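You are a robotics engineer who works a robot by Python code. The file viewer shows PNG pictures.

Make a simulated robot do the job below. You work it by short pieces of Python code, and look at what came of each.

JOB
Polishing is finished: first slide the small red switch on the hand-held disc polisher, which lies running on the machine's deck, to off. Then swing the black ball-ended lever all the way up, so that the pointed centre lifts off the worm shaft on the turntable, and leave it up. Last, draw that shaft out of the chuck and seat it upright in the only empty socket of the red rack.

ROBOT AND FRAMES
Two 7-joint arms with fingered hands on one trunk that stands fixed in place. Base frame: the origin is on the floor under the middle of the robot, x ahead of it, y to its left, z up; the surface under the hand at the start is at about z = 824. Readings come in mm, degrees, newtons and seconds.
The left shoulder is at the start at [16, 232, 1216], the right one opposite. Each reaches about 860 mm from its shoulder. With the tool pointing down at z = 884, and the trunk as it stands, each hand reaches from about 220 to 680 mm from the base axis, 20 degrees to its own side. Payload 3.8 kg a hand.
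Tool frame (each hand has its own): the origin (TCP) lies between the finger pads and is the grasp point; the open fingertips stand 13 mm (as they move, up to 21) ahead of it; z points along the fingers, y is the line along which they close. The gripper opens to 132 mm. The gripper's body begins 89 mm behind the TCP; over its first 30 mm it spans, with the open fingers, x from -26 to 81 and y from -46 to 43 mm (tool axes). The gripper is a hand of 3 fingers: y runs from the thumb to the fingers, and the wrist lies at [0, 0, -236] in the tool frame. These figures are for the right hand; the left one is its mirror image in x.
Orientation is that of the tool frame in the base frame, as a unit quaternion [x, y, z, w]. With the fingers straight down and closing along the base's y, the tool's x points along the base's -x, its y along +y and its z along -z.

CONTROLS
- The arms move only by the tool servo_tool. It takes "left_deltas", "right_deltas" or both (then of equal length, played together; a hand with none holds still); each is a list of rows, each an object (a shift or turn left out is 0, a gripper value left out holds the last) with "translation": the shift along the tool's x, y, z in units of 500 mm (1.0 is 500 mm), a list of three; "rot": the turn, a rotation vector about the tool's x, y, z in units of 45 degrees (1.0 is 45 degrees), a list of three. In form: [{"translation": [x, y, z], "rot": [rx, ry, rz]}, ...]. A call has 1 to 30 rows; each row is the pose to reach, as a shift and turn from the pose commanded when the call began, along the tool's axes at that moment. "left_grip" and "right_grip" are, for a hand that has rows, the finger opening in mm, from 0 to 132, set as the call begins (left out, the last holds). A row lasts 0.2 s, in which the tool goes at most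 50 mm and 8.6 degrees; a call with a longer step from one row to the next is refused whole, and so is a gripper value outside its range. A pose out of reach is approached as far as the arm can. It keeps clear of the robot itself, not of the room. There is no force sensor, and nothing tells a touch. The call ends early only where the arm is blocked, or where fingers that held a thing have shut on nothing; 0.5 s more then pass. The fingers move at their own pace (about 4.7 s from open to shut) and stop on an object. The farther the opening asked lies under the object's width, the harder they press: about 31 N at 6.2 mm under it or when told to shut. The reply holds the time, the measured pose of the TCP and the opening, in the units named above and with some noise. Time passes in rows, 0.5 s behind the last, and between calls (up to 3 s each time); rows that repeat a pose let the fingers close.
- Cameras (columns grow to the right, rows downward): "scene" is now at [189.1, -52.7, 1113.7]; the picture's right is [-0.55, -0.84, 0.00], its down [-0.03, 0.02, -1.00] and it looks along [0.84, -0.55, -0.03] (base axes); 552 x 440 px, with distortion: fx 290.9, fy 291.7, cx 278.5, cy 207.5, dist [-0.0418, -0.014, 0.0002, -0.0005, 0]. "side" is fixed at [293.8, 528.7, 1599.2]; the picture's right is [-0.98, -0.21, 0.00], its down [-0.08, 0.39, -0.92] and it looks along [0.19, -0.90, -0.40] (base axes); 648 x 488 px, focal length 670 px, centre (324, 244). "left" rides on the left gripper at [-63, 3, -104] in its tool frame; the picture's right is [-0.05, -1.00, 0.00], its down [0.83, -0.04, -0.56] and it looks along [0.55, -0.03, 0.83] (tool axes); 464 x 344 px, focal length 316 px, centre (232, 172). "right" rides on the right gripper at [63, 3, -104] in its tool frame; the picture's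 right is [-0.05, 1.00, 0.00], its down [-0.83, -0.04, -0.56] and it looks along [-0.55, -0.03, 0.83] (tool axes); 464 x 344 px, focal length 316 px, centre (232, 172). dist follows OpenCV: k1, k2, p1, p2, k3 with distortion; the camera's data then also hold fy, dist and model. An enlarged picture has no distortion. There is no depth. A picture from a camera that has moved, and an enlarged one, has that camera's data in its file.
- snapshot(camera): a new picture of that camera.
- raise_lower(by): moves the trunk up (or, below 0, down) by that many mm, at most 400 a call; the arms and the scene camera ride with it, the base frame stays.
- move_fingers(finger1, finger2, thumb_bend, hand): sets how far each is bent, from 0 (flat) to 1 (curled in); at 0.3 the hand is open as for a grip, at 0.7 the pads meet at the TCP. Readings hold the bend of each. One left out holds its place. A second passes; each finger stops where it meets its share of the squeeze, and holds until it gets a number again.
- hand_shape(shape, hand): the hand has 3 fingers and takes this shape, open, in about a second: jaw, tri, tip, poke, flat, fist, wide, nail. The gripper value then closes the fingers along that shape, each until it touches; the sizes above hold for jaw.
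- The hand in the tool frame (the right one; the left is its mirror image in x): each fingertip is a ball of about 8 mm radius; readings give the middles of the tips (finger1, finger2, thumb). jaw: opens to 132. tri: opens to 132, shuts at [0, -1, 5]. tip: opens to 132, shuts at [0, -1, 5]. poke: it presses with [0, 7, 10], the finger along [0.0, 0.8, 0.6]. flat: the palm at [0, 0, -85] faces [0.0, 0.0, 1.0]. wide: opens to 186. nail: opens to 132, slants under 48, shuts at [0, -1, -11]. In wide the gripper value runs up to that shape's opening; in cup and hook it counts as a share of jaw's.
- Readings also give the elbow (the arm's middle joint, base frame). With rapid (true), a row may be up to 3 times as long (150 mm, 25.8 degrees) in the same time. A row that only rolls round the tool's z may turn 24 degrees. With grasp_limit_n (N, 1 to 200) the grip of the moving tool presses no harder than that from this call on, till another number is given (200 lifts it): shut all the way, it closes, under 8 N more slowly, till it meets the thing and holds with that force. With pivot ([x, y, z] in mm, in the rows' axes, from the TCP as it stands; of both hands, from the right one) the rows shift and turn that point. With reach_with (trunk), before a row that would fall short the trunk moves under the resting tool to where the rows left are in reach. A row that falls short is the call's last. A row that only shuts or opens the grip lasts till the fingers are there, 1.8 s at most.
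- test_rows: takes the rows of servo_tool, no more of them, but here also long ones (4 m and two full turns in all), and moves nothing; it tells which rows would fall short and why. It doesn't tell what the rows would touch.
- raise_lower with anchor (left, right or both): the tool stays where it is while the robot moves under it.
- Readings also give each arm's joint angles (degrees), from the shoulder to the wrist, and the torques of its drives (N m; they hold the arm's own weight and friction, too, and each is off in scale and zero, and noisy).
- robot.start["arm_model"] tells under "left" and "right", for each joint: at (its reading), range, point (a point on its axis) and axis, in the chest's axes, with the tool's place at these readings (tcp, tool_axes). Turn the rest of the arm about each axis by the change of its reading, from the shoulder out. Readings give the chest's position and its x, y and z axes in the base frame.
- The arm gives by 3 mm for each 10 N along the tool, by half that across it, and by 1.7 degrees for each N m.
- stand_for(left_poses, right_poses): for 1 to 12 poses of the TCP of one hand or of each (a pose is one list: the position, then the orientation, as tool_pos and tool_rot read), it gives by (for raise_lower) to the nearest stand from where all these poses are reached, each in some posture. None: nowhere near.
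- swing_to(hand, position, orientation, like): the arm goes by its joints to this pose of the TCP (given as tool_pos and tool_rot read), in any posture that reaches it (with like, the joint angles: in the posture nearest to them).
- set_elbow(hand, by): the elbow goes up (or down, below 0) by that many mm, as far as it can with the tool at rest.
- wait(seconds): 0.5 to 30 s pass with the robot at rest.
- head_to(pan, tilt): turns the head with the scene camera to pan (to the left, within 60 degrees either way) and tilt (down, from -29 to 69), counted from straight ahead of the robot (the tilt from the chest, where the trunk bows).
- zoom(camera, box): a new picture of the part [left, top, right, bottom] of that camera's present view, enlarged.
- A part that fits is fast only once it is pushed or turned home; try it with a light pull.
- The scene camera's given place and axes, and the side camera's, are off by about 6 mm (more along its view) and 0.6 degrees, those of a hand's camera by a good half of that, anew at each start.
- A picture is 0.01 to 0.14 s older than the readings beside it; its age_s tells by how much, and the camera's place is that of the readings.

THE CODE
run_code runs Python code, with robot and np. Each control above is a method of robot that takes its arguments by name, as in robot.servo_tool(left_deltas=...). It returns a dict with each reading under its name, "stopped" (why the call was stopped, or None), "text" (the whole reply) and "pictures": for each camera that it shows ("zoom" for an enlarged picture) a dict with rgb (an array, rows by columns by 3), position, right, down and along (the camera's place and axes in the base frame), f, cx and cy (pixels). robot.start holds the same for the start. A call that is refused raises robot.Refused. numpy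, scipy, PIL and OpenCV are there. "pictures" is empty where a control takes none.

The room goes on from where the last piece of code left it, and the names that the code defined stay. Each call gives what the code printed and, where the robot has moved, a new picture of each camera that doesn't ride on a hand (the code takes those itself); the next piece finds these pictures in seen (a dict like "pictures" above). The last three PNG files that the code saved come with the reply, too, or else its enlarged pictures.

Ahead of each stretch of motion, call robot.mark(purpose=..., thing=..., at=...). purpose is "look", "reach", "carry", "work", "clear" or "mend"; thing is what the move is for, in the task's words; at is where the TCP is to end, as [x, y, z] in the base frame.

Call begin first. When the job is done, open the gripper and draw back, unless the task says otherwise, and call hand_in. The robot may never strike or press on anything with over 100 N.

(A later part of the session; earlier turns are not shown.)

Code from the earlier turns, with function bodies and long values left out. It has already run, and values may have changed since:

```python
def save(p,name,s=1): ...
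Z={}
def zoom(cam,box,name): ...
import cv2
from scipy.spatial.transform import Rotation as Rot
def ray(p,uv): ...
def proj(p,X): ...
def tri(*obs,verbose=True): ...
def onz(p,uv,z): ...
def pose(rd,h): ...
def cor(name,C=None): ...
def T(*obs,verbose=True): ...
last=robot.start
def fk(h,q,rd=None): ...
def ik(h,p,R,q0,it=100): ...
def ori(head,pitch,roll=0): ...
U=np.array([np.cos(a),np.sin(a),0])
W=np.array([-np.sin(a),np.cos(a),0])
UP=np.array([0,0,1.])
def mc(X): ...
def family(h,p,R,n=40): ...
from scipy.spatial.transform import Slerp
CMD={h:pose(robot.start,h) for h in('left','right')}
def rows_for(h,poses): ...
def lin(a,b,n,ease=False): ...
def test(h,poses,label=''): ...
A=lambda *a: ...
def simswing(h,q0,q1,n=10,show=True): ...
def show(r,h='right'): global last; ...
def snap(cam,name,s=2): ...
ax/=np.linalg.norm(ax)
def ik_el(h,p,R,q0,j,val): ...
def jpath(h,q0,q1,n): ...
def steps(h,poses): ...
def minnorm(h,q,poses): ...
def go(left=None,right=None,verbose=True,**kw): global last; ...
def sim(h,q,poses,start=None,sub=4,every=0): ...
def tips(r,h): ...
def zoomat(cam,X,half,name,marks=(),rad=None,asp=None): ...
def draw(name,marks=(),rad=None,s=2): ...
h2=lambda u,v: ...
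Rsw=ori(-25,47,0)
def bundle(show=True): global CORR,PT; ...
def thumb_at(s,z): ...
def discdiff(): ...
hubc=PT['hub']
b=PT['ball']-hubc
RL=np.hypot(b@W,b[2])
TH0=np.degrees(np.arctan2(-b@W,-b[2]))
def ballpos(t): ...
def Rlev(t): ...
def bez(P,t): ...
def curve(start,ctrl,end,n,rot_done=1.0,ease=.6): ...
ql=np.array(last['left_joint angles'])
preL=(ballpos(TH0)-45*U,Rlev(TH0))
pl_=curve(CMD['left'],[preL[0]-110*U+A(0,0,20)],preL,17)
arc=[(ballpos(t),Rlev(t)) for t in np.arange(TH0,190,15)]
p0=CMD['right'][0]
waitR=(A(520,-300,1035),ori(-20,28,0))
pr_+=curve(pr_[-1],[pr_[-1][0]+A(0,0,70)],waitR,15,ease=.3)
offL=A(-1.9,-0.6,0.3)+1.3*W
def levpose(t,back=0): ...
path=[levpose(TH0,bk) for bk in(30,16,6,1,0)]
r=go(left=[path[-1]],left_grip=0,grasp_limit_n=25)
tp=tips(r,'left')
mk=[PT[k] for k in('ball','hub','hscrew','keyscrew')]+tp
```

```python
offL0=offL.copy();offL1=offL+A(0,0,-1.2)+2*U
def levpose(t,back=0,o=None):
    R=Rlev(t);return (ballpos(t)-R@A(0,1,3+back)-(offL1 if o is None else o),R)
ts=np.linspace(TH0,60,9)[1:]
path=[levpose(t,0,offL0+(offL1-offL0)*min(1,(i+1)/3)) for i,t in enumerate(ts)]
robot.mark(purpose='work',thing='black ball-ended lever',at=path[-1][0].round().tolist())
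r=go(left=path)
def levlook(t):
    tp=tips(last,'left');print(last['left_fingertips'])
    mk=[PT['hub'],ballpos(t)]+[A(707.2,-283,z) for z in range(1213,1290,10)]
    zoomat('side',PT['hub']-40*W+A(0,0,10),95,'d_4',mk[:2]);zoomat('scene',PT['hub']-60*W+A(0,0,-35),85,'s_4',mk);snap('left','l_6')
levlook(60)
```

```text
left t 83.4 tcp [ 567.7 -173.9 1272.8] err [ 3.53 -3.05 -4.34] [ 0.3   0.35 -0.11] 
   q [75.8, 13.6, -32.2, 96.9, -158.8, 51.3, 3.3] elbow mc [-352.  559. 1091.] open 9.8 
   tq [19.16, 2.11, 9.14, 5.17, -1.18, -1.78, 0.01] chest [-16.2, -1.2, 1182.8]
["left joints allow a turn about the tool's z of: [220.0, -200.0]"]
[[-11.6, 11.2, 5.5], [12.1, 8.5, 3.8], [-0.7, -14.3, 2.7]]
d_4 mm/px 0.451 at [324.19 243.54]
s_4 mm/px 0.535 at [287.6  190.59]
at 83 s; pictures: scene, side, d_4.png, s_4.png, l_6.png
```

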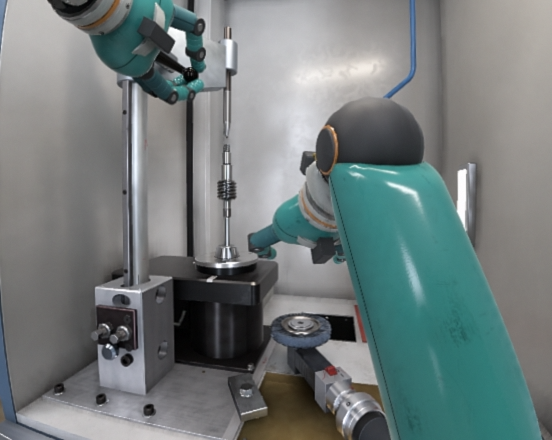

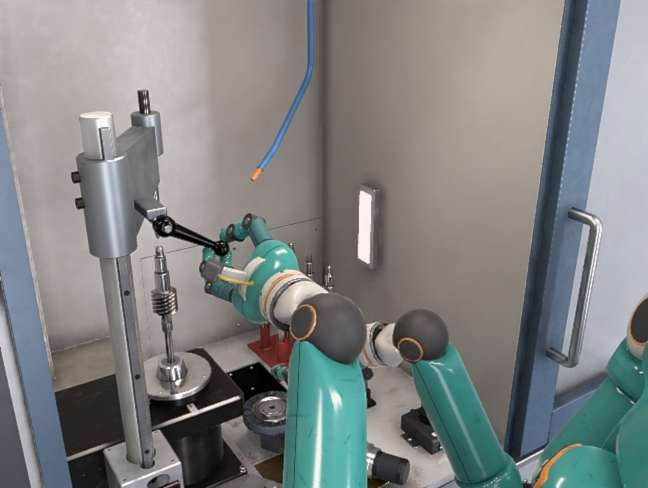

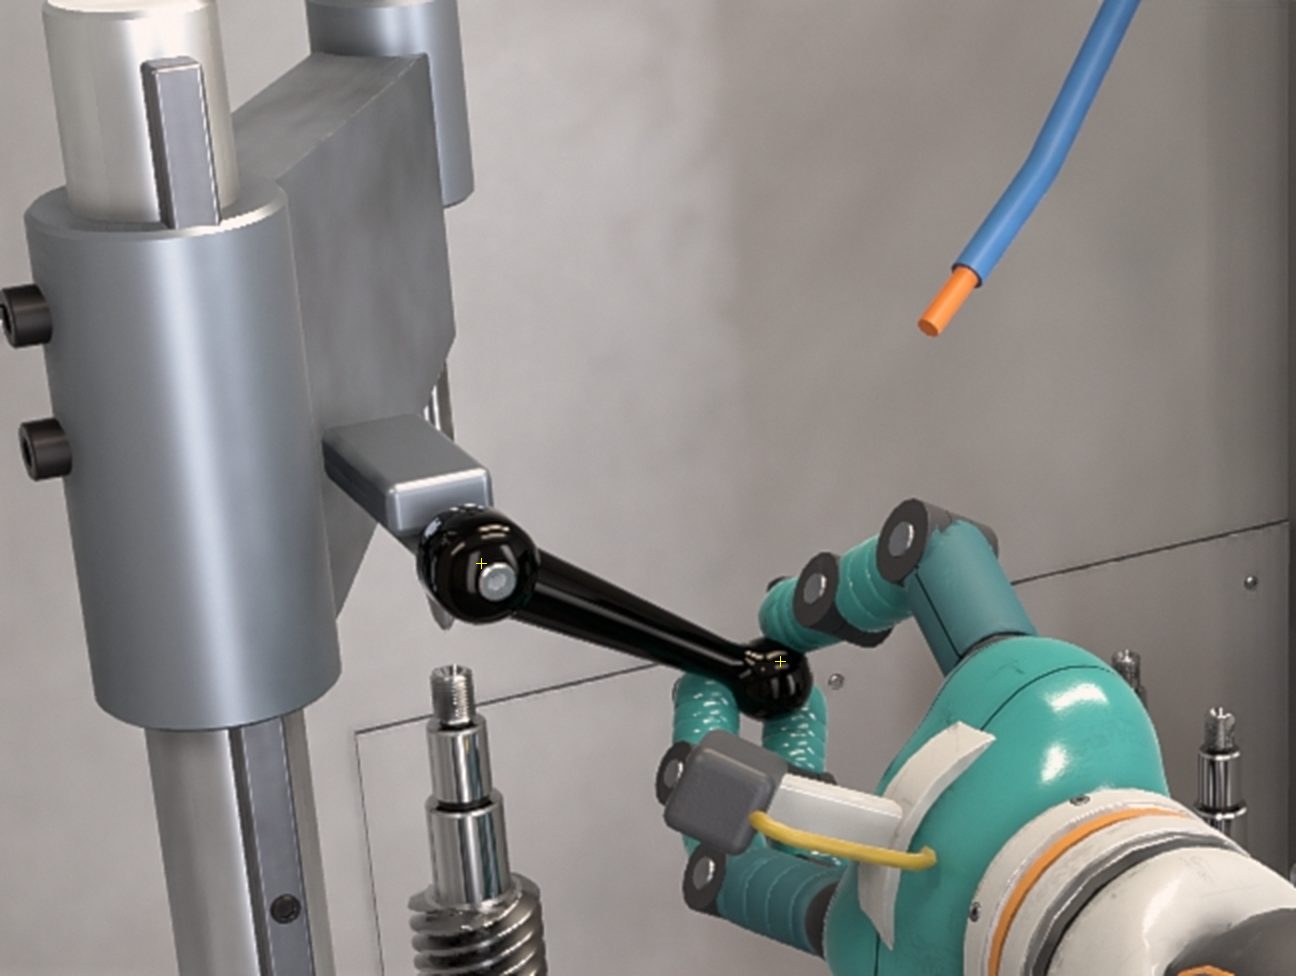

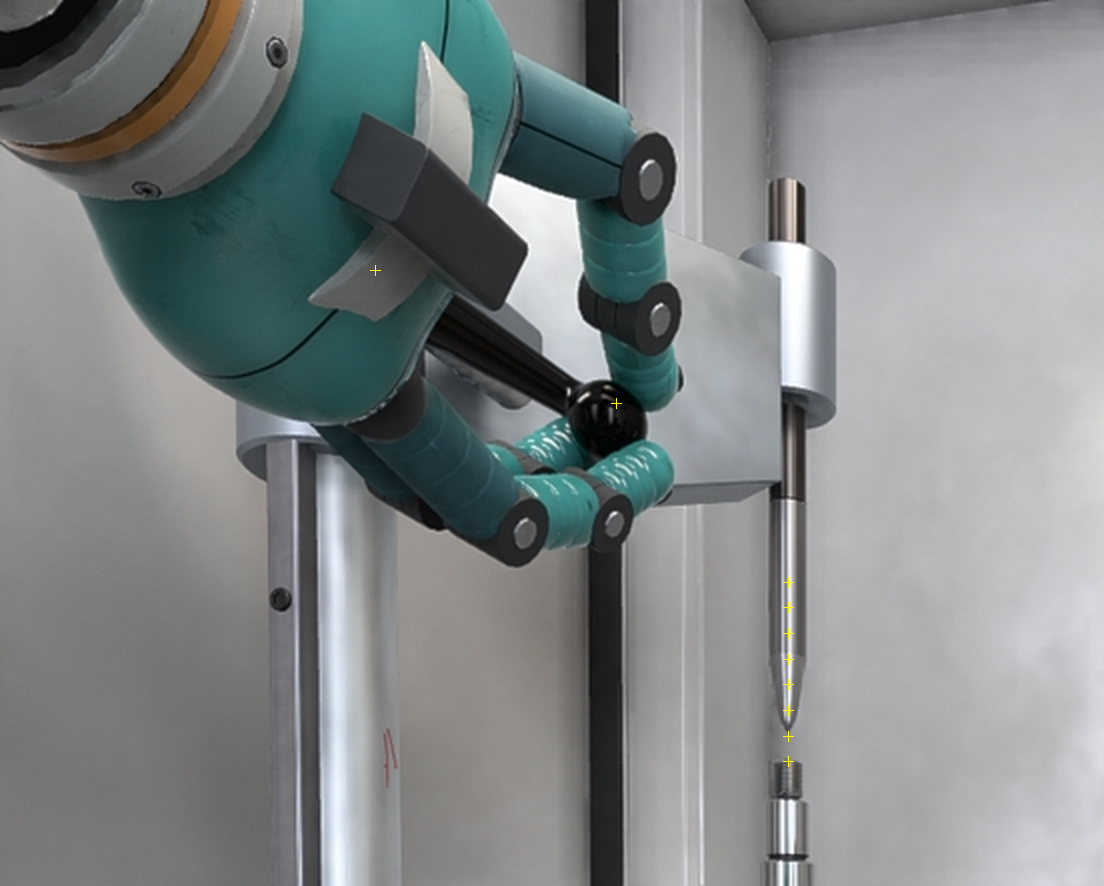

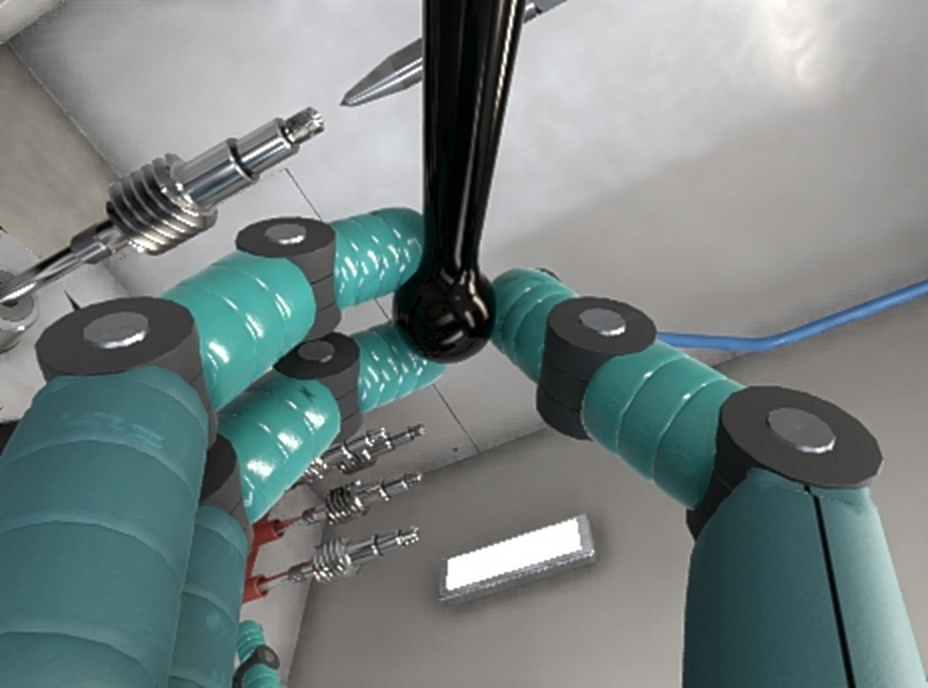

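```python
def levang(*obs):
    X=T(*obs);d=X-hubc;print('u',d@U,'r',np.hypot(d@W,d[2]),'angle',np.degrees(np.arctan2(-d@W,-d[2]))%360)
levang(('d_4',h2(770,677)),('s_4',h2(607,419)))
offL0=offL1.copy();offL1=offL1-2*U+A(0,0,-1)
ts=np.linspace(60,128,10)[1:]
path=[levpose(t,0,offL0+(offL1-offL0)*min(1,(i+1)/3)) for i,t in enumerate(ts)]
robot.mark(purpose='work',thing='black ball-ended lever',at=path[-1][0].round().tolist())
r=go(left=path);levlook(128)
```

```text
[ 569.25 -172.   1271.83] res [0.1, 0.1]
u 2.8960657552077227 r 80.88964112202684 angle 56.84058825106069
left t 85.7 tcp [ 582.6 -174.2 1342.1] err [ 11.72  -7.19 -26.76] [2.23 0.57 0.58] 
   q [80.4, -4.3, -8.1, 89.6, -159.9, 64.5, 45.4] elbow mc [-301.  486. 1102.] open 30.0 
   tq [39.45, 4.6, 13.27, 20.49, -1.1, -10.59, 0.82] chest [-13.9, -3.1, 1183.8]
["left joints allow a turn about the tool's z of: [320.0, -130.0]"]
[[-12.4, 40.1, 8.6], [12.1, 0.7, 2.3], [-0.4, 2.8, -4.4]]
d_4 mm/px 0.451 at [324.19 243.54]
s_4 mm/px 0.531 at [288.04 185.83]
at 88 s; pictures: scene, side, d_4.png, s_4.png, l_6.png
```

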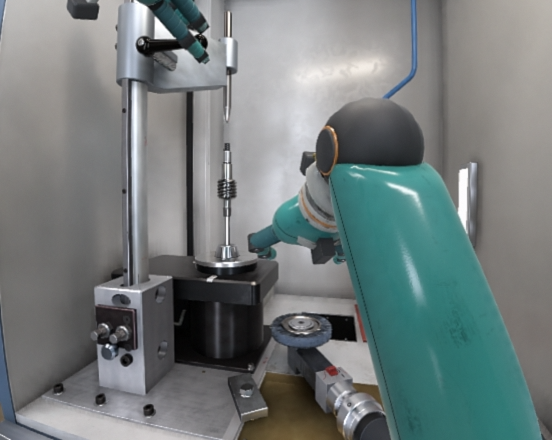

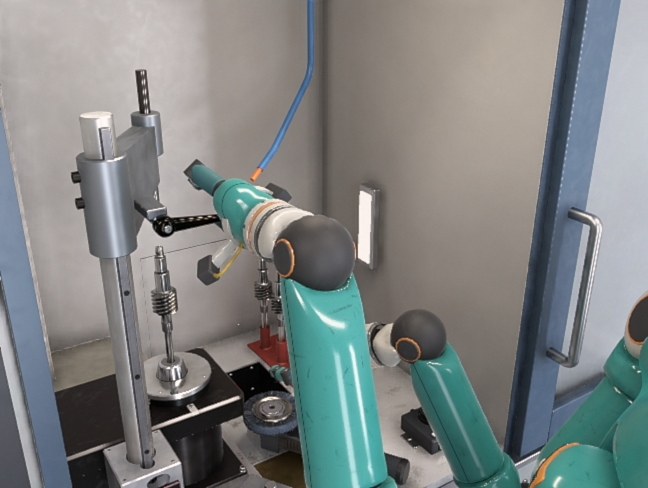

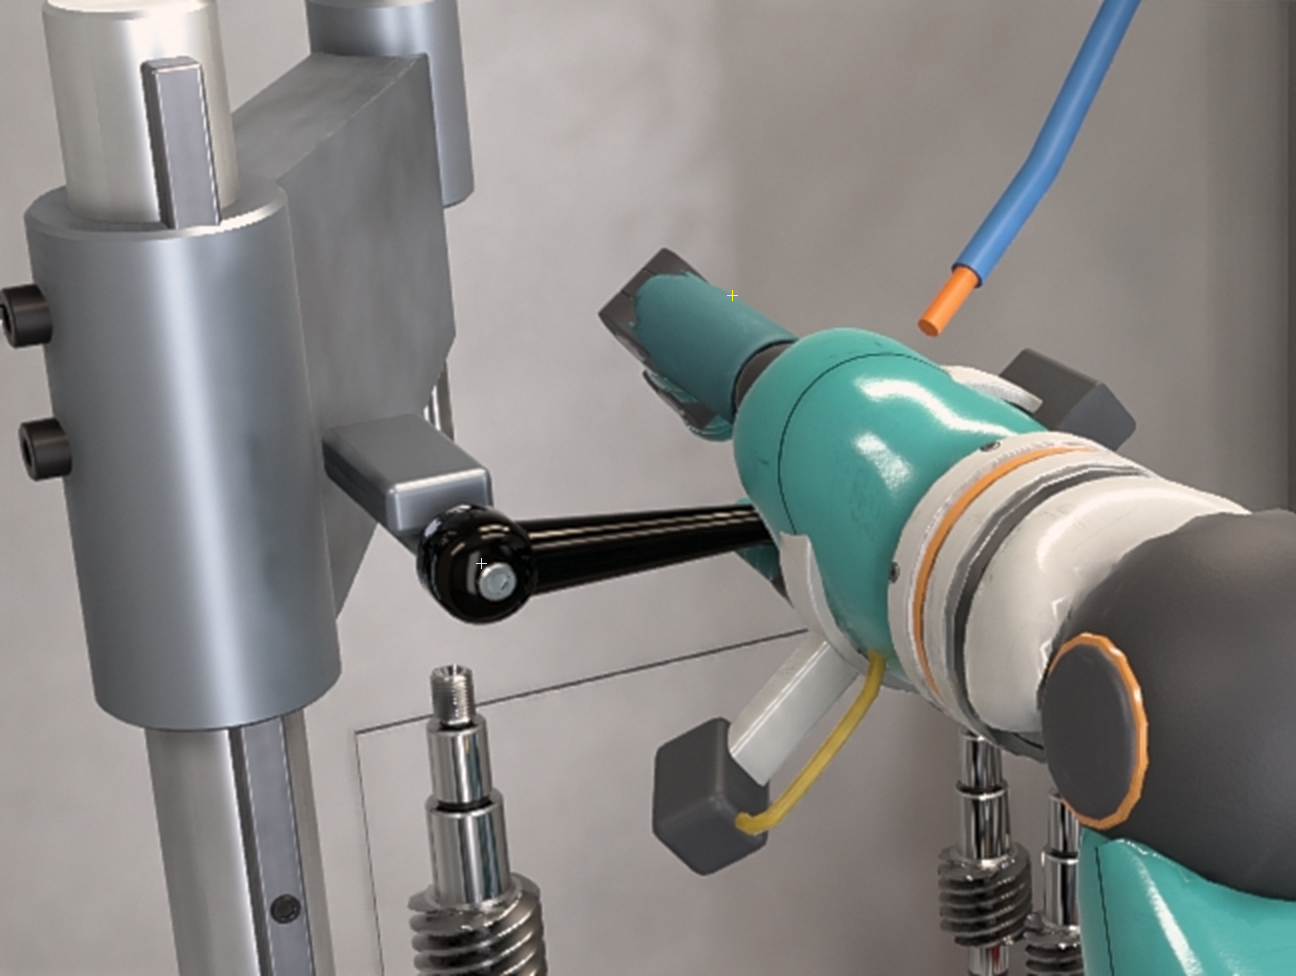

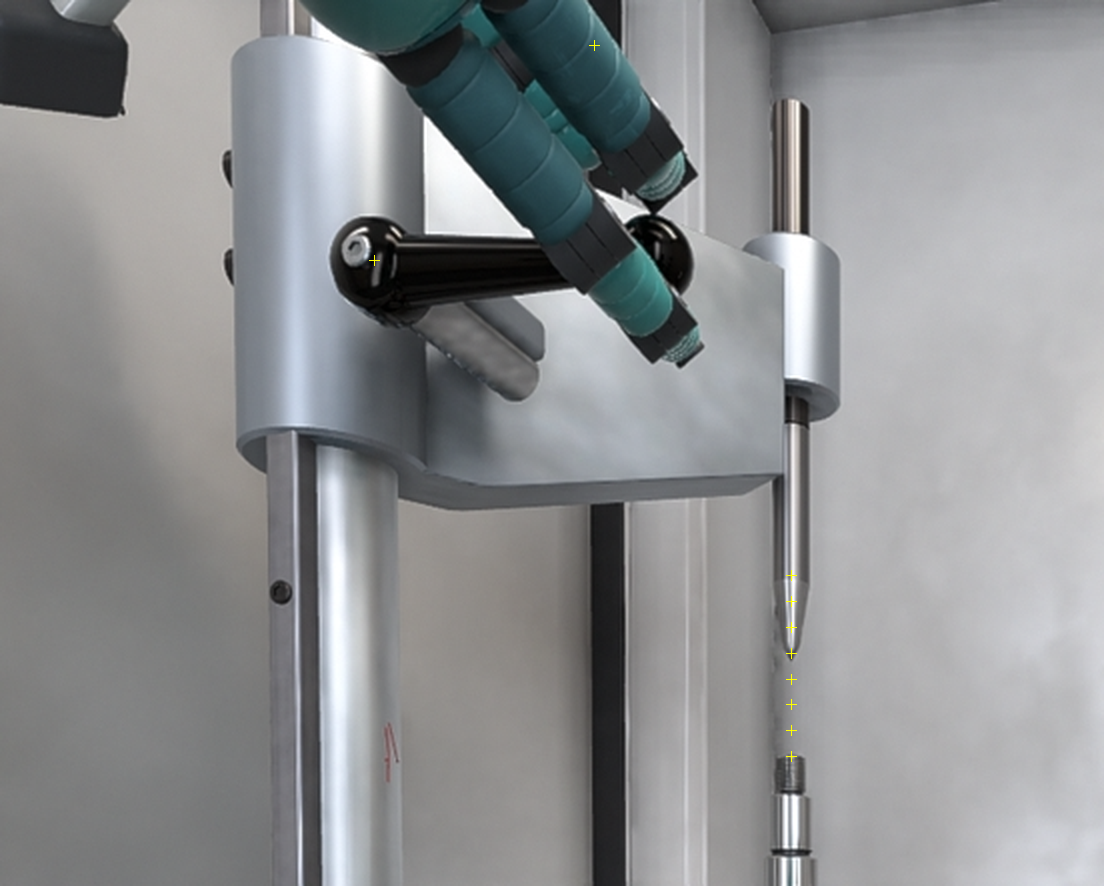

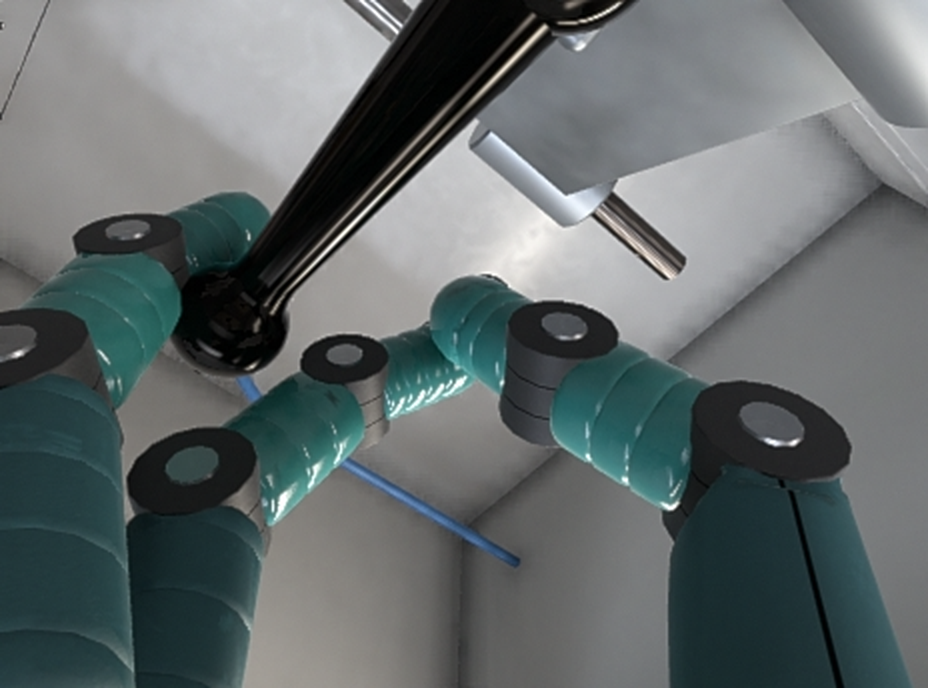

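```python
pm,Rm=pose(last,'left');Rc=CMD['left'][1]
o,d=ray(cor('s_4'),h2(658,251));X=o+d*((hubc+2.7*U-o)@U)/(d@U);dd=X-hubc
print('ball',X,'angle',np.degrees(np.arctan2(-dd@W,-dd[2])),'in tool',Rm.T@(X-pm));ballup=X
xt,yt=Rc[:,0],Rc[:,1]
path=[(pm+10*xt+10*UP-6*U,Rc),(pm+13*xt+2*yt-5*U,Rc)]+[(pm+13*xt+k*yt-5*U,Rc) for k in np.linspace(4,12,6)]
print(Rc.T@(X-path[-1][0]))
robot.mark(purpose='clear',thing='black ball-ended lever',at=path[-1][0].round().tolist())
r=go(left=path,left_grip=100);levlook(88)
```

```text
ball [ 558.86 -182.05 1311.4 ] angle 86.74396429715885 in tool [ -0.81  38.22 -10.33]
[-14.27  25.97  -6.16]
left t 90.5 tcp [ 567.  -184.6 1341.3] err [ 0.43 -1.52  0.65] [0.16 0.21 0.07] 
   q [78.9, -6.2, -9.2, 90.9, -161.9, 62.9, 47.2] elbow mc [-297.  473. 1095.] open 100.7 
   tq [16.2, 0.89, 2.69, 3.56, -0.23, -0.79, 0.06] chest [-18.0, -0.1, 1182.8]
["left joints allow a turn about the tool's z of: [320.0, -130.0]"]
[[-12.3, 57.9, 5.0], [12.0, 58.1, 4.9], [0.1, -59.1, 3.8]]
d_4 mm/px 0.451 at [324.19 243.54]
s_4 mm/px 0.537 at [288.52 194.06]
at 90 s; pictures: scene, side, d_4.png, s_4.png, l_6.png
```

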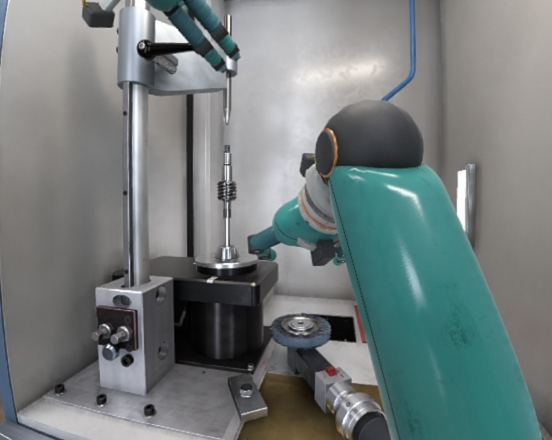

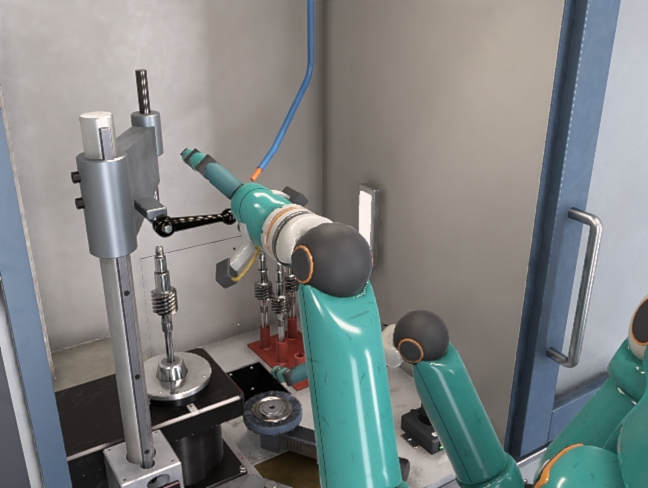

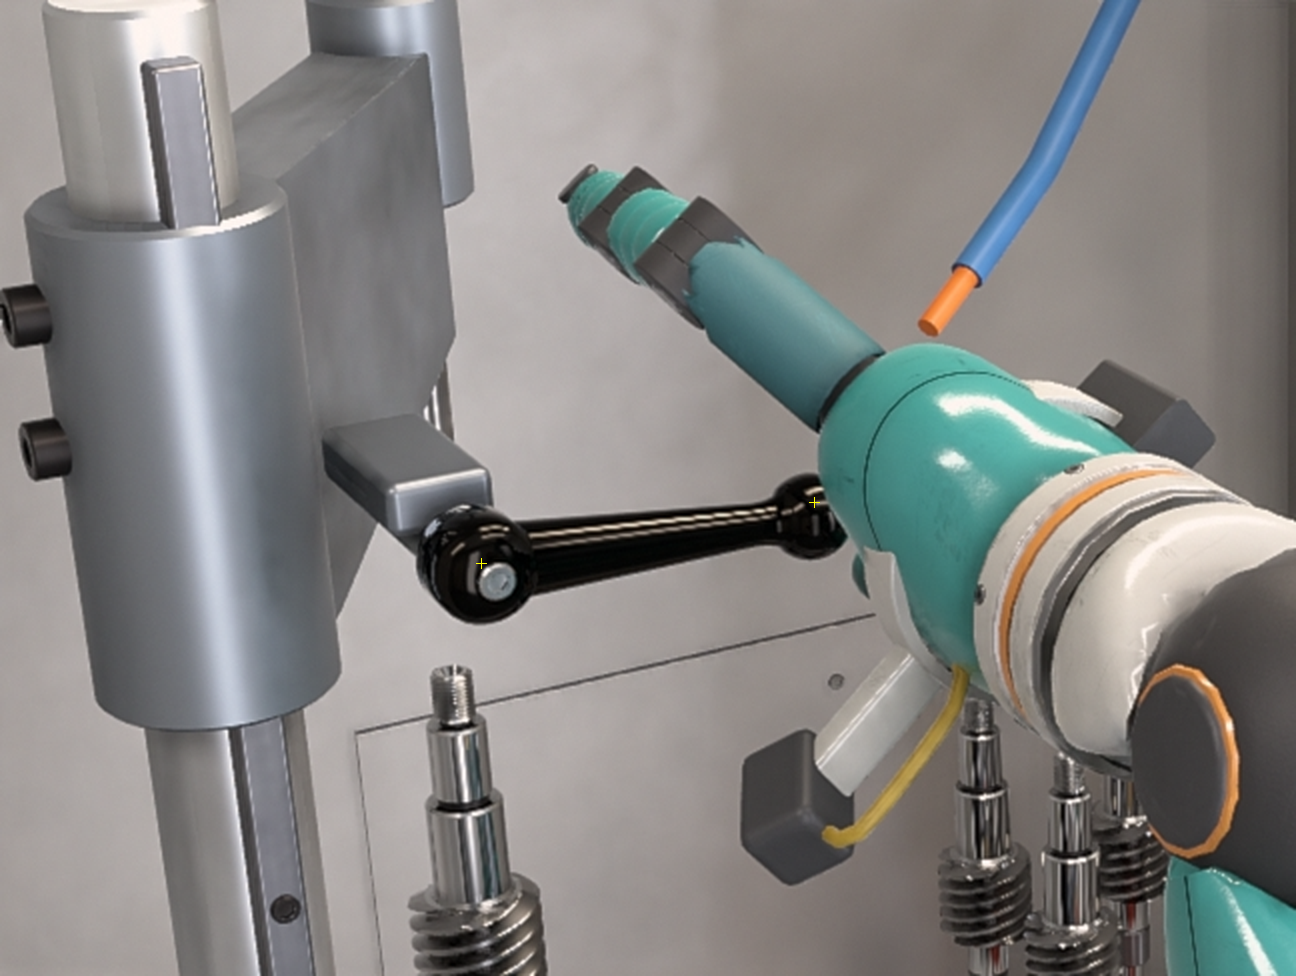

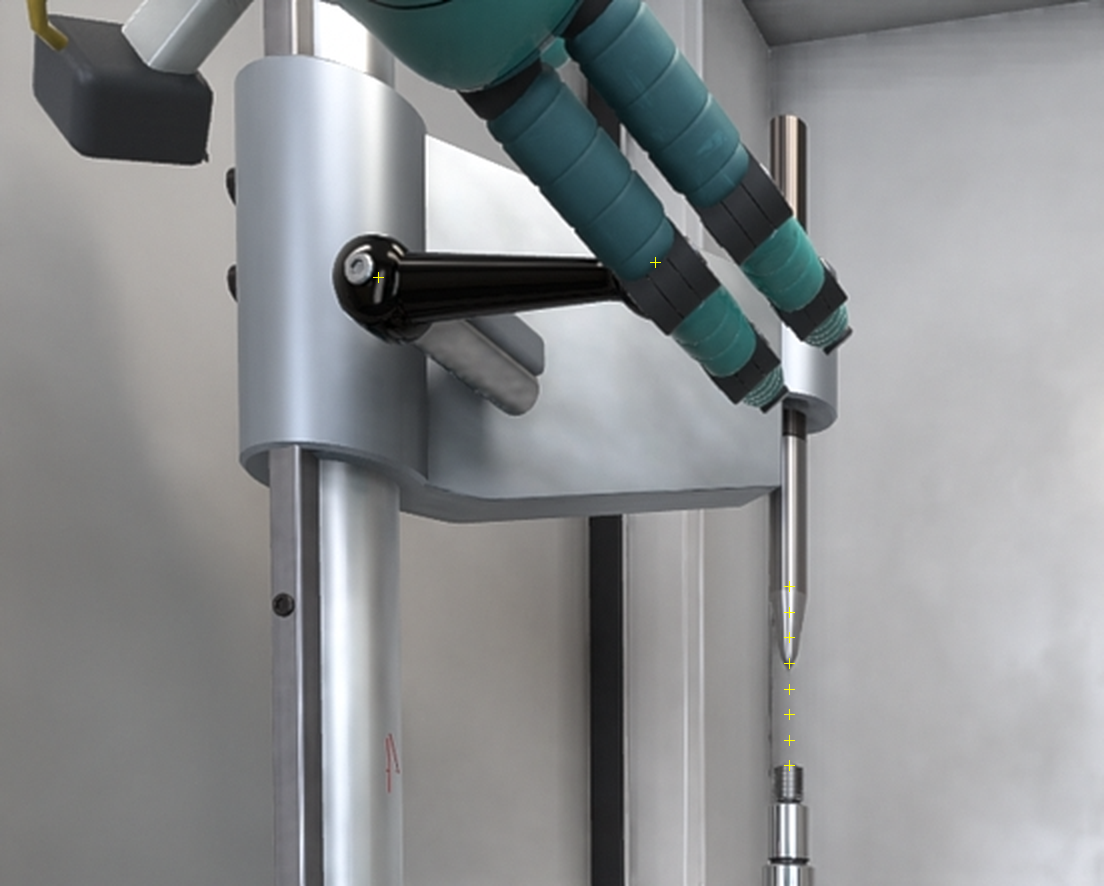

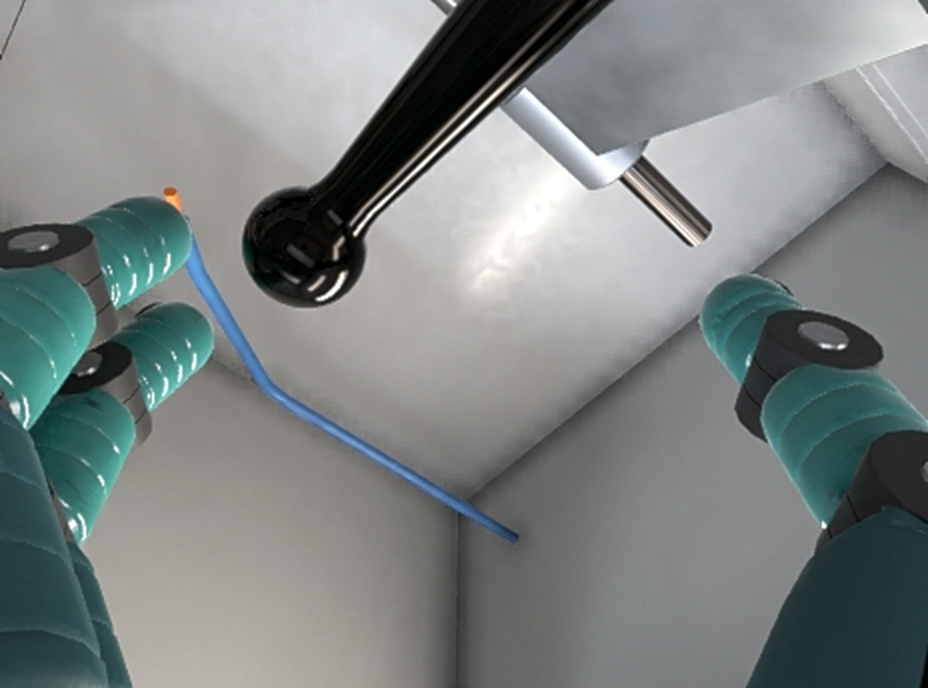

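```python
shaft=T(('s_sh',(270,169)),('d_sh',(284,211)),('r_sh',(228,188)));top=T(('s_sh',(269,45)),('d_sh',(270,70)),('r_sh',(236,287)));print(PT['chuck'])
for a_,b_ in[((298,55),(378,105)),((274,46),(321,70)),((185,44),(237,94))]: T(('s_rk',a_),('d_rk',b_))
print('green',T(('s_rk',(315,256)),('d_rk',(467,334))),'sock',PT['sock'],PT['rk1'])
print('table corner',T(('d_b',(447,217)),('r_b',(176,151)),('s_b',(372,121))),T(('d_b',(330,77)),('r_b',(52,260))))
Rg=ori(-18,20,0);G=A(707.0,-282.8,1126)-Rg@A(0,-0.7,3)
preR=(G-55*Rg[:,2],Rg)
restL=(A(470,130,1110),ori(-20,0,110))
p0=CMD['left'][0]
pl_=curve(CMD['left'],[p0-150*U],restL,16);pr_=curve(CMD['right'],[A(570,-250,1160)],preR,16)
print(steps('left',pl_),steps('right',pr_))
sim('left',last['left_joint angles'],pl_,every=3)
Rk=ori(-58,20,0);lift=(G+A(0,0,35),Rg);K=PT['sock']+A(0,0,150)
carry=curve(lift,[G+A(-45,-70,35),K+A(15,40,120)],(K,Rk),18)
Q=sim('right',last['right_joint angles'],pr_+[(G,Rg),lift]+carry+[(K-A(0,0,60),Rk)],every=2)
```

```text
[ 706.12 -282.47 1124.58] res [1.8, 1.4, 1.6]
[ 707.69 -282.93 1212.16] res [0.7, 0.2, 0.6]
[ 707.22 -282.97 1019.97]
[ 525.75 -604.47 1052.54] res [0.3, 0.3]
[ 575.75 -651.61 1052.36] res [0.2, 0.2]
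[ 621.54 -601.33 1052.3 ] res [0.0, 0.0]
[ 445.08 -495.51  953.23] res [0.2, 0.2]
green [ 445.08 -495.51  953.23] sock [ 571.77 -555.1   879.07] [ 567.33 -514.04  827.62]
[ 593.96 -283.84  974.51] res [1.5, 0.2, 1.5]
[ 704.13 -395.79  974.43] res [0.3, 0.3]
table corner [ 593.96 -283.84  974.51] [ 704.13 -395.79  974.43]
(np.float64(36.35345279500116), np.float64(5.084008344034513)) (np.float64(16.20729928180308), np.float64(0.6675568707026878))
3 [  76.   -3.  -12.  101. -164.   71.   46.] 0.0 tcp [ 541. -154. 1337.] elbow [ 311.  140. 1082.] mc [-311.  489.] wrist [ 366.    5. 1343.] [-176.  432.]
6 [  73.    9.  -20.  116. -164.   80.   47.] 0.1 tcp [ 508.  -99. 1314.] elbow [ 323.  205. 1075.] mc [-348.  543.] wrist [ 319.   42. 1326.] [-236.  426.]
9 [  68.   29.  -30.  132. -164.   82.   52.] 0.1 tcp [ 483.  -26. 1263.] elbow [ 316.  317. 1080.] mc [-432.  617.] wrist [ 279.   94. 1276.] [-301.  434.]
12 [  46.   31.  -19.  142. -164.   79.   29.] 20.1 tcp [ 471.   54. 1191.] elbow [239. 367. 985.] mc [-522.  598.] wrist [ 264.  172. 1211.] [-366.  478.]
15 [  19.  -23.    6.  144. -164.   71.  -48.] 0.4 tcp [ 470.  117. 1124.] elbow [ 82. 112. 893.] mc [-452.  307.] wrist [ 249.  201. 1126.] [-398.  488.]
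16 [  16.  -21.    7.  143. -161.   68.  -50.] 0.1 tcp [ 470.  130. 1110.] elbow [ 70. 125. 885.] mc [-470.  307.] wrist [ 248.  211. 1110.] [-405.  494.]
2 [ 35.  -5.  10. 130. -24. -92.  94.] 0.0 tcp [ 528. -293. 1053.] elbow [ 177. -200.  906.] mc [-164.  155.] wrist [ 330. -222. 1162.] [-40. 248.]
4 [ 40.  -4.  10. 128. -25. -94.  94.] 0.0 tcp [ 541. -283. 1078.] elbow [ 199. -196.  921.] mc [-151.  173.] wrist [ 341. -212. 1184.] [-39. 262.]
6 [ 45.  -4.  10. 124. -26. -94.  94.] 0.0 tcp [ 558. -274. 1104.] elbow [ 222. -193.  938.] mc [-137.  191.] wrist [ 356. -203. 1205.] [-35. 279.]
8 [ 49.  -3.  10. 120. -26. -93.  95.] 0.0 tcp [ 579. -267. 1125.] elbow [ 240. -192.  954.] mc [-125.  204.] wrist [ 375. -196. 1221.] [-27. 297.]
10 [ 52.  -2.  11. 115. -26. -91.  96.] 0.0 tcp [ 601. -263. 1139.] elbow [ 253. -193.  967.] mc [-115.  213.] wrist [ 395. -193. 1231.] [-15. 314.]
12 [ 54.  -1.  11. 111. -25. -87.  97.] 0.0 tcp [ 623. -263. 1146.] elbow [ 261. -196.  976.] mc [-107.  217.] wrist [ 415. -193. 1233.] [ -1. 328.]
14 [ 55.  -0.  12. 107. -25. -84.  98.] 0.0 tcp [ 642. -264. 1147.] elbow [ 267. -199.  981.] mc [-101.  218.] wrist [ 432. -196. 1230.] [ 13. 338.]
16 [ 56.   0.  12. 104. -24. -81.  99.] 0.0 tcp [ 655. -267. 1146.] elbow [ 269. -202.  984.] mc [-97. 218.] wrist [ 444. -198. 1227.] [ 23. 345.]
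18 [ 62.   4.  15.  91. -22. -76. 101.] 0.1 tcp [ 704. -283. 1162.] elbow [ 295. -215. 1018.] mc [-70. 228.] wrist [ 493. -214. 1243.] [ 69. 369.]
20 [ 62.   5.  16.  93. -24. -77. 101.] 0.0 tcp [ 695. -297. 1162.] elbow [ 293. -218. 1015.] mc [-69. 224.] wrist [ 487. -219. 1243.] [ 68. 361.]
22 [ 60.   5.  16.  96. -26. -79. 102.] 0.0 tcp [ 680. -324. 1161.] elbow [ 290. -224. 1009.] mc [-67. 217.] wrist [ 478. -231. 1241.] [ 71. 346.]
24 [ 58.   7.  18.  99. -28. -80. 102.] 0.0 tcp [ 660. -361. 1157.] elbow [ 285. -235. 1001.] mc [-63. 206.] wrist [ 467. -252. 1237.] [ 77. 324.]
26 [ 56.   8.  20. 101. -30. -81. 103.] 0.0 tcp [ 638. -406. 1148.] elbow [ 277. -250.  991.] mc [-58. 190.] wrist [ 456. -279. 1228.] [ 89. 297.]
28 [ 52.  10.  22. 102. -32. -80. 104.] 0.0 tcp [ 616. -453. 1132.] elbow [ 266. -265.  979.] mc [-54. 172.] wrist [ 448. -308. 1213.] [104. 271.]
30 [ 49.  11.  25. 102. -34. -78. 107.] 0.0 tcp [ 597. -495. 1109.] elbow [ 253. -278.  966.] mc [-55. 154.] wrist [ 444. -334. 1189.] [119. 249.]
32 [ 46.  12.  26. 100. -37. -75. 111.] 0.0 tcp [ 583. -526. 1080.] elbow [ 240. -284.  954.] mc [-59. 140.] wrist [ 445. -353. 1161.] [133. 237.]
34 [ 44.  11.  27.  98. -40. -72. 116.] 0.0 tcp [ 575. -546. 1051.] elbow [ 230. -286.  944.] mc [-66. 131.] wrist [ 449. -363. 1132.] [144. 233.]
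36 [ 42.  11.  28.  95. -43. -70. 120.] 0.0 tcp [ 572. -555. 1029.] elbow [ 223. -285.  939.] mc [-71. 127.] wrist [ 454. -367. 1110.] [150. 233.]
37 [ 37.   9.  27.  91. -46. -63. 126.] 0.0 tcp [ 572. -555.  969.] elbow [ 200. -279.  920.] mc [-92. 115.] wrist [ 454. -367. 1050.] [150. 233.]
at 90 s; pictures: none, as the robot has not moved
```

```python
restL=(A(505,60,1120),ori(-33,5,70))
pl_=curve(CMD['left'],[p0-130*U],restL,14);pr_=curve(CMD['right'],[A(570,-255,1150)],preR,14)
print(steps('left',pl_),steps('right',pr_))
Q=sim('left',last['left_joint angles'],pl_,every=3)
t_=robot.test_rows(left_deltas=rows_for('left',pl_),right_deltas=rows_for('right',pr_));print(t_['text'][:200])
if t_['text'].startswith('every row'):
    robot.mark(purpose='reach',thing='worm shaft',at=G.round().tolist())
    r=robot.hand_shape(shape='jaw',hand='right')
    r=go(left=pl_,right=pr_,right_grip=64)
    tp=tips(r,'right');print(r['right_fingertips'])
    mk=[A(707,-282.8,z) for z in(1020,1126,1212)]+tp
    zoomat('side',A(690,-280,1120),90,'d_7',mk);zoomat('scene',A(690,-280,1130),80,'s_7',mk);snap('right','r_7');draw('r_7',mk)
```

```text
(np.float64(35.35196212079751), np.float64(2.018800531910816)) (np.float64(17.872875167832962), np.float64(0.762076971746007))
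3 [  75.   -4.  -11.  101. -163.   70.   47.] 0.0 tcp [ 541. -153. 1335.] elbow [ 307.  135. 1075.] mc [-310.  483.] wrist [ 369.   10. 1340.] [-177.  438.]
6 [  68.    0.  -12.  115. -163.   79.   46.] 0.1 tcp [ 512.  -98. 1304.] elbow [ 300.  169. 1040.] mc [-339.  502.] wrist [ 332.   55. 1314.] [-235.  444.]
9 [  54.    7.  -13.  128. -162.   79.   41.] 0.1 tcp [ 498.  -30. 1238.] elbow [269. 227. 981.] mc [-402.  521.] wrist [ 310.  112. 1254.] [-292.  468.]
12 [  38.   15.  -12.  133. -159.   69.   34.] 0.1 tcp [ 501.   33. 1158.] elbow [205. 291. 926.] mc [-493.  520.] wrist [ 306.  165. 1178.] [-333.  503.]
14 [  31.   18.  -12.  133. -157.   62.   30.] 0.0 tcp [ 505.   60. 1120.] elbow [169. 318. 909.] mc [-536.  514.] wrist [ 307.  188. 1141.] [-347.  520.]
every row is in reach
left fingertips at the last pose, as now bent (base frame): [[500.0, 52.0, 1061.0], [489.0, 33.0, 1069.0], [524.0, 71.0, 1175.0]]
right fingertips at the last pose, as now bent (
left t 95.3 tcp [ 504.8   59.1 1120.5] err [-0.2 -0.9  0.5] [-0.13  0.23 -0.31] 
   q [30.9, 18.2, -11.8, 132.9, -156.9, 61.8, 30.8] elbow mc [-536.  517.  912.] open 100.7 
   tq [10.38, 0.64, 2.76, 3.53, -0.23, -0.92, -0.03] chest [-17.7, -0.1, 1182.6]
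right t 95.3 tcp [ 656.4 -266.  1146.3] err [1.45 0.62 0.46] [ 0.19  0.01 -0.13] 
   q [56.0, -0.4, 13.1, 103.9, -24.7, -80.9, 98.8] elbow mc [-100.  222.  985.] open 63.2 
   tq [12.18, 2.24, -1.12, 4.9, -0.08, 0.66, 0.09] chest [-17.7, -0.1, 1182.6]
["left joints allow a turn about the tool's z of: [230.0, -70.0]", "right joints allow a turn about the tool's z of: [90.0, -360.0]"]
[[11.9, 39.9, 5.2], [-12.0, 40.5, 5.4], [0.3, -41.2, 4.4]]
d_7 mm/px 0.546 at [325.16 244.68]
s_7 mm/px 0.69 at [278.54 223.58]
at 95 s; pictures: scene, side, d_7.png, s_7.png, r_7.png
```

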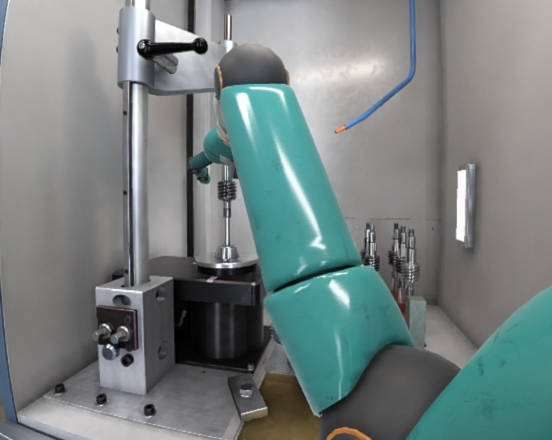

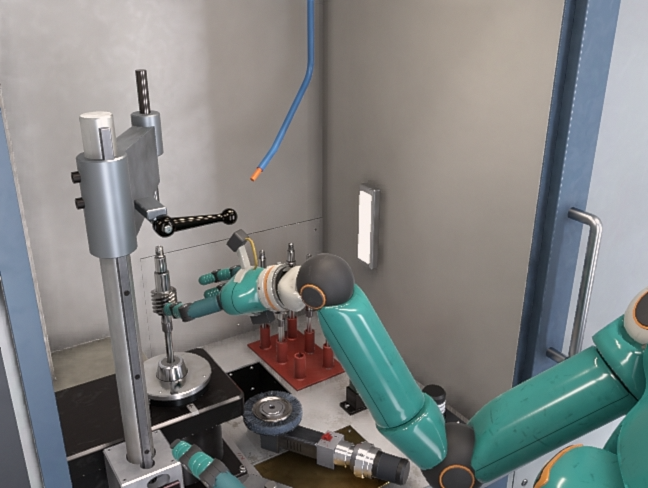

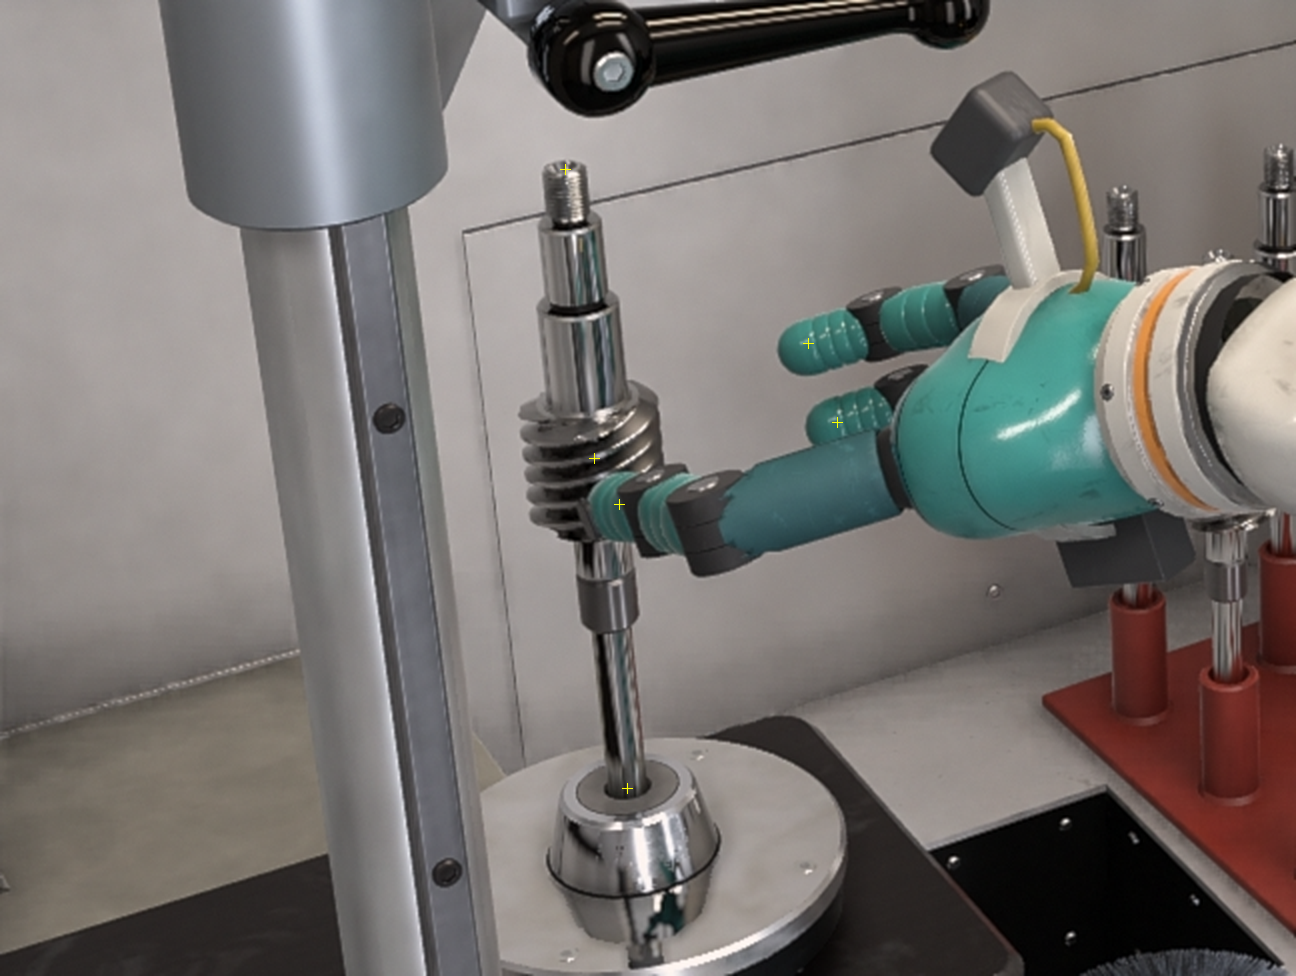

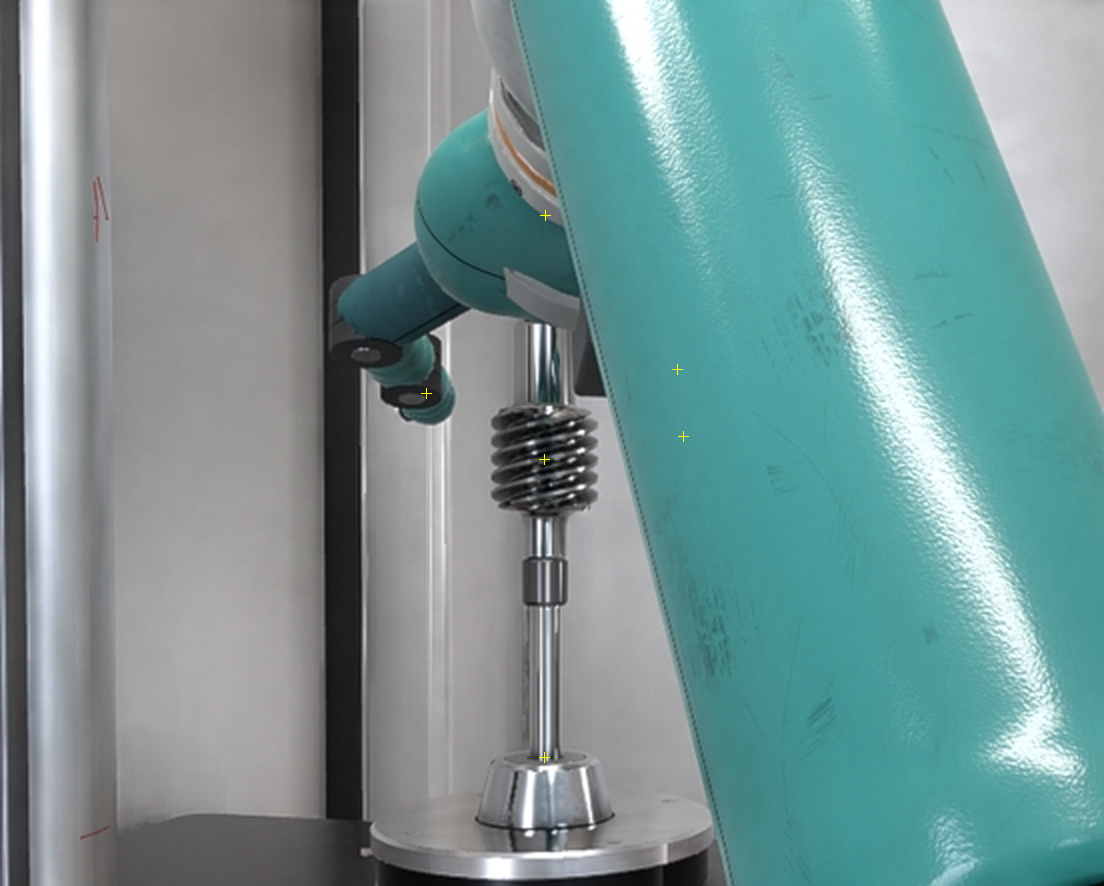

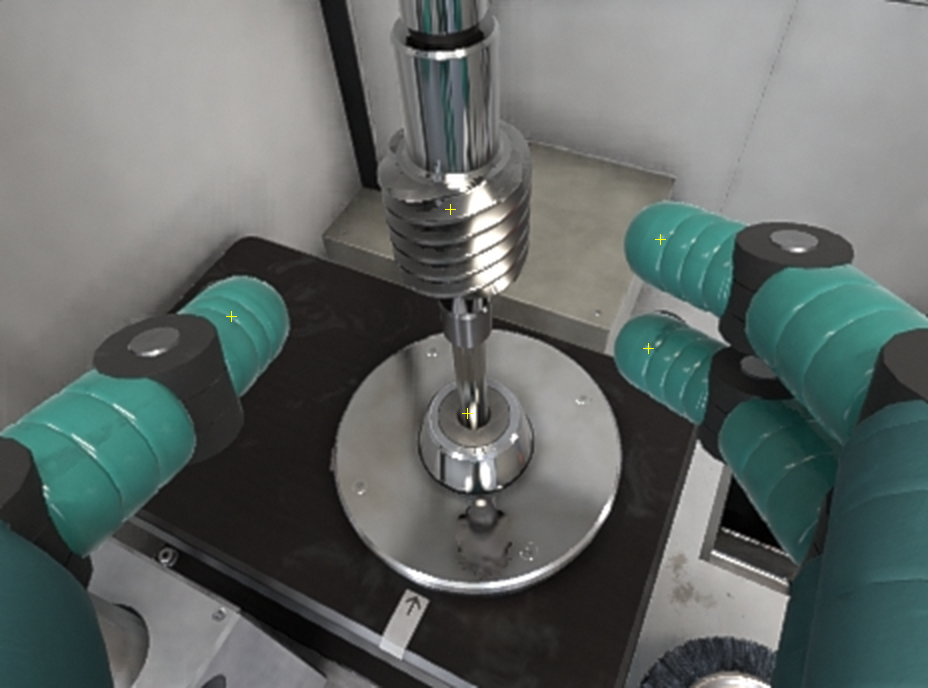

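```python
offR=A(1.4,0.6,-0.3)
G=A(707.0,-282.8,1125.8)-Rg@A(0,-0.5,3.5)-offR
path=[(G-b_*Rg[:,2],Rg) for b_ in(40,24,11,3,0)]
robot.mark(purpose='reach',thing='worm shaft',at=G.round().tolist())
r=go(right=path,right_grip=48)
r=go(right=[path[-1]],right_grip=0,grasp_limit_n=30)
tp=tips(r,'right');print(r['right_fingertips']);rdG=r
mk=[A(707,-282.8,z) for z in(1020,1126,1212)]+tp
zoomat('side',A(690,-280,1120),90,'d_8',mk);zoomat('scene',A(690,-280,1130),80,'s_8',mk);snap('right','r_8');draw('r_8',mk)
```

```text
right t 96.6 tcp [ 703.6 -281.  1127.4] err [1.28 1.86 0.1 ] [ 0.19  0.01 -0.13] 
   q [58.1, 2.8, 14.9, 92.0, -22.6, -72.3, 101.7] elbow mc [-83. 221. 995.] open 49.0 
   tq [13.44, 3.61, -0.83, 5.63, -0.09, 0.73, 0.13] chest [-17.9, -0.1, 1182.8]
["right joints allow a turn about the tool's z of: [100.0, -360.0]"]
right t 98.2 tcp [ 703.3 -281.1 1127.5] err [0.98 1.76 0.2 ] [ 0.19  0.01 -0.13] 
   q [58.1, 2.8, 14.9, 92.1, -22.6, -72.3, 101.7] elbow mc [-83. 221. 995.] open 33.1 
   tq [13.88, 3.07, -1.08, 5.32, -0.12, 0.71, 0.15] chest [-17.9, -0.1, 1182.8]
["right joints allow a turn about the tool's z of: [100.0, -360.0]"]
[[12.0, 23.3, 5.5], [-12.7, 23.7, 4.9], [0.2, -24.0, 3.4]]
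d_8 mm/px 0.546 at [325.16 244.68]
s_8 mm/px 0.69 at [278.4  221.22]
at 98 s; pictures: scene, side, d_8.png, s_8.png, r_8.png
```

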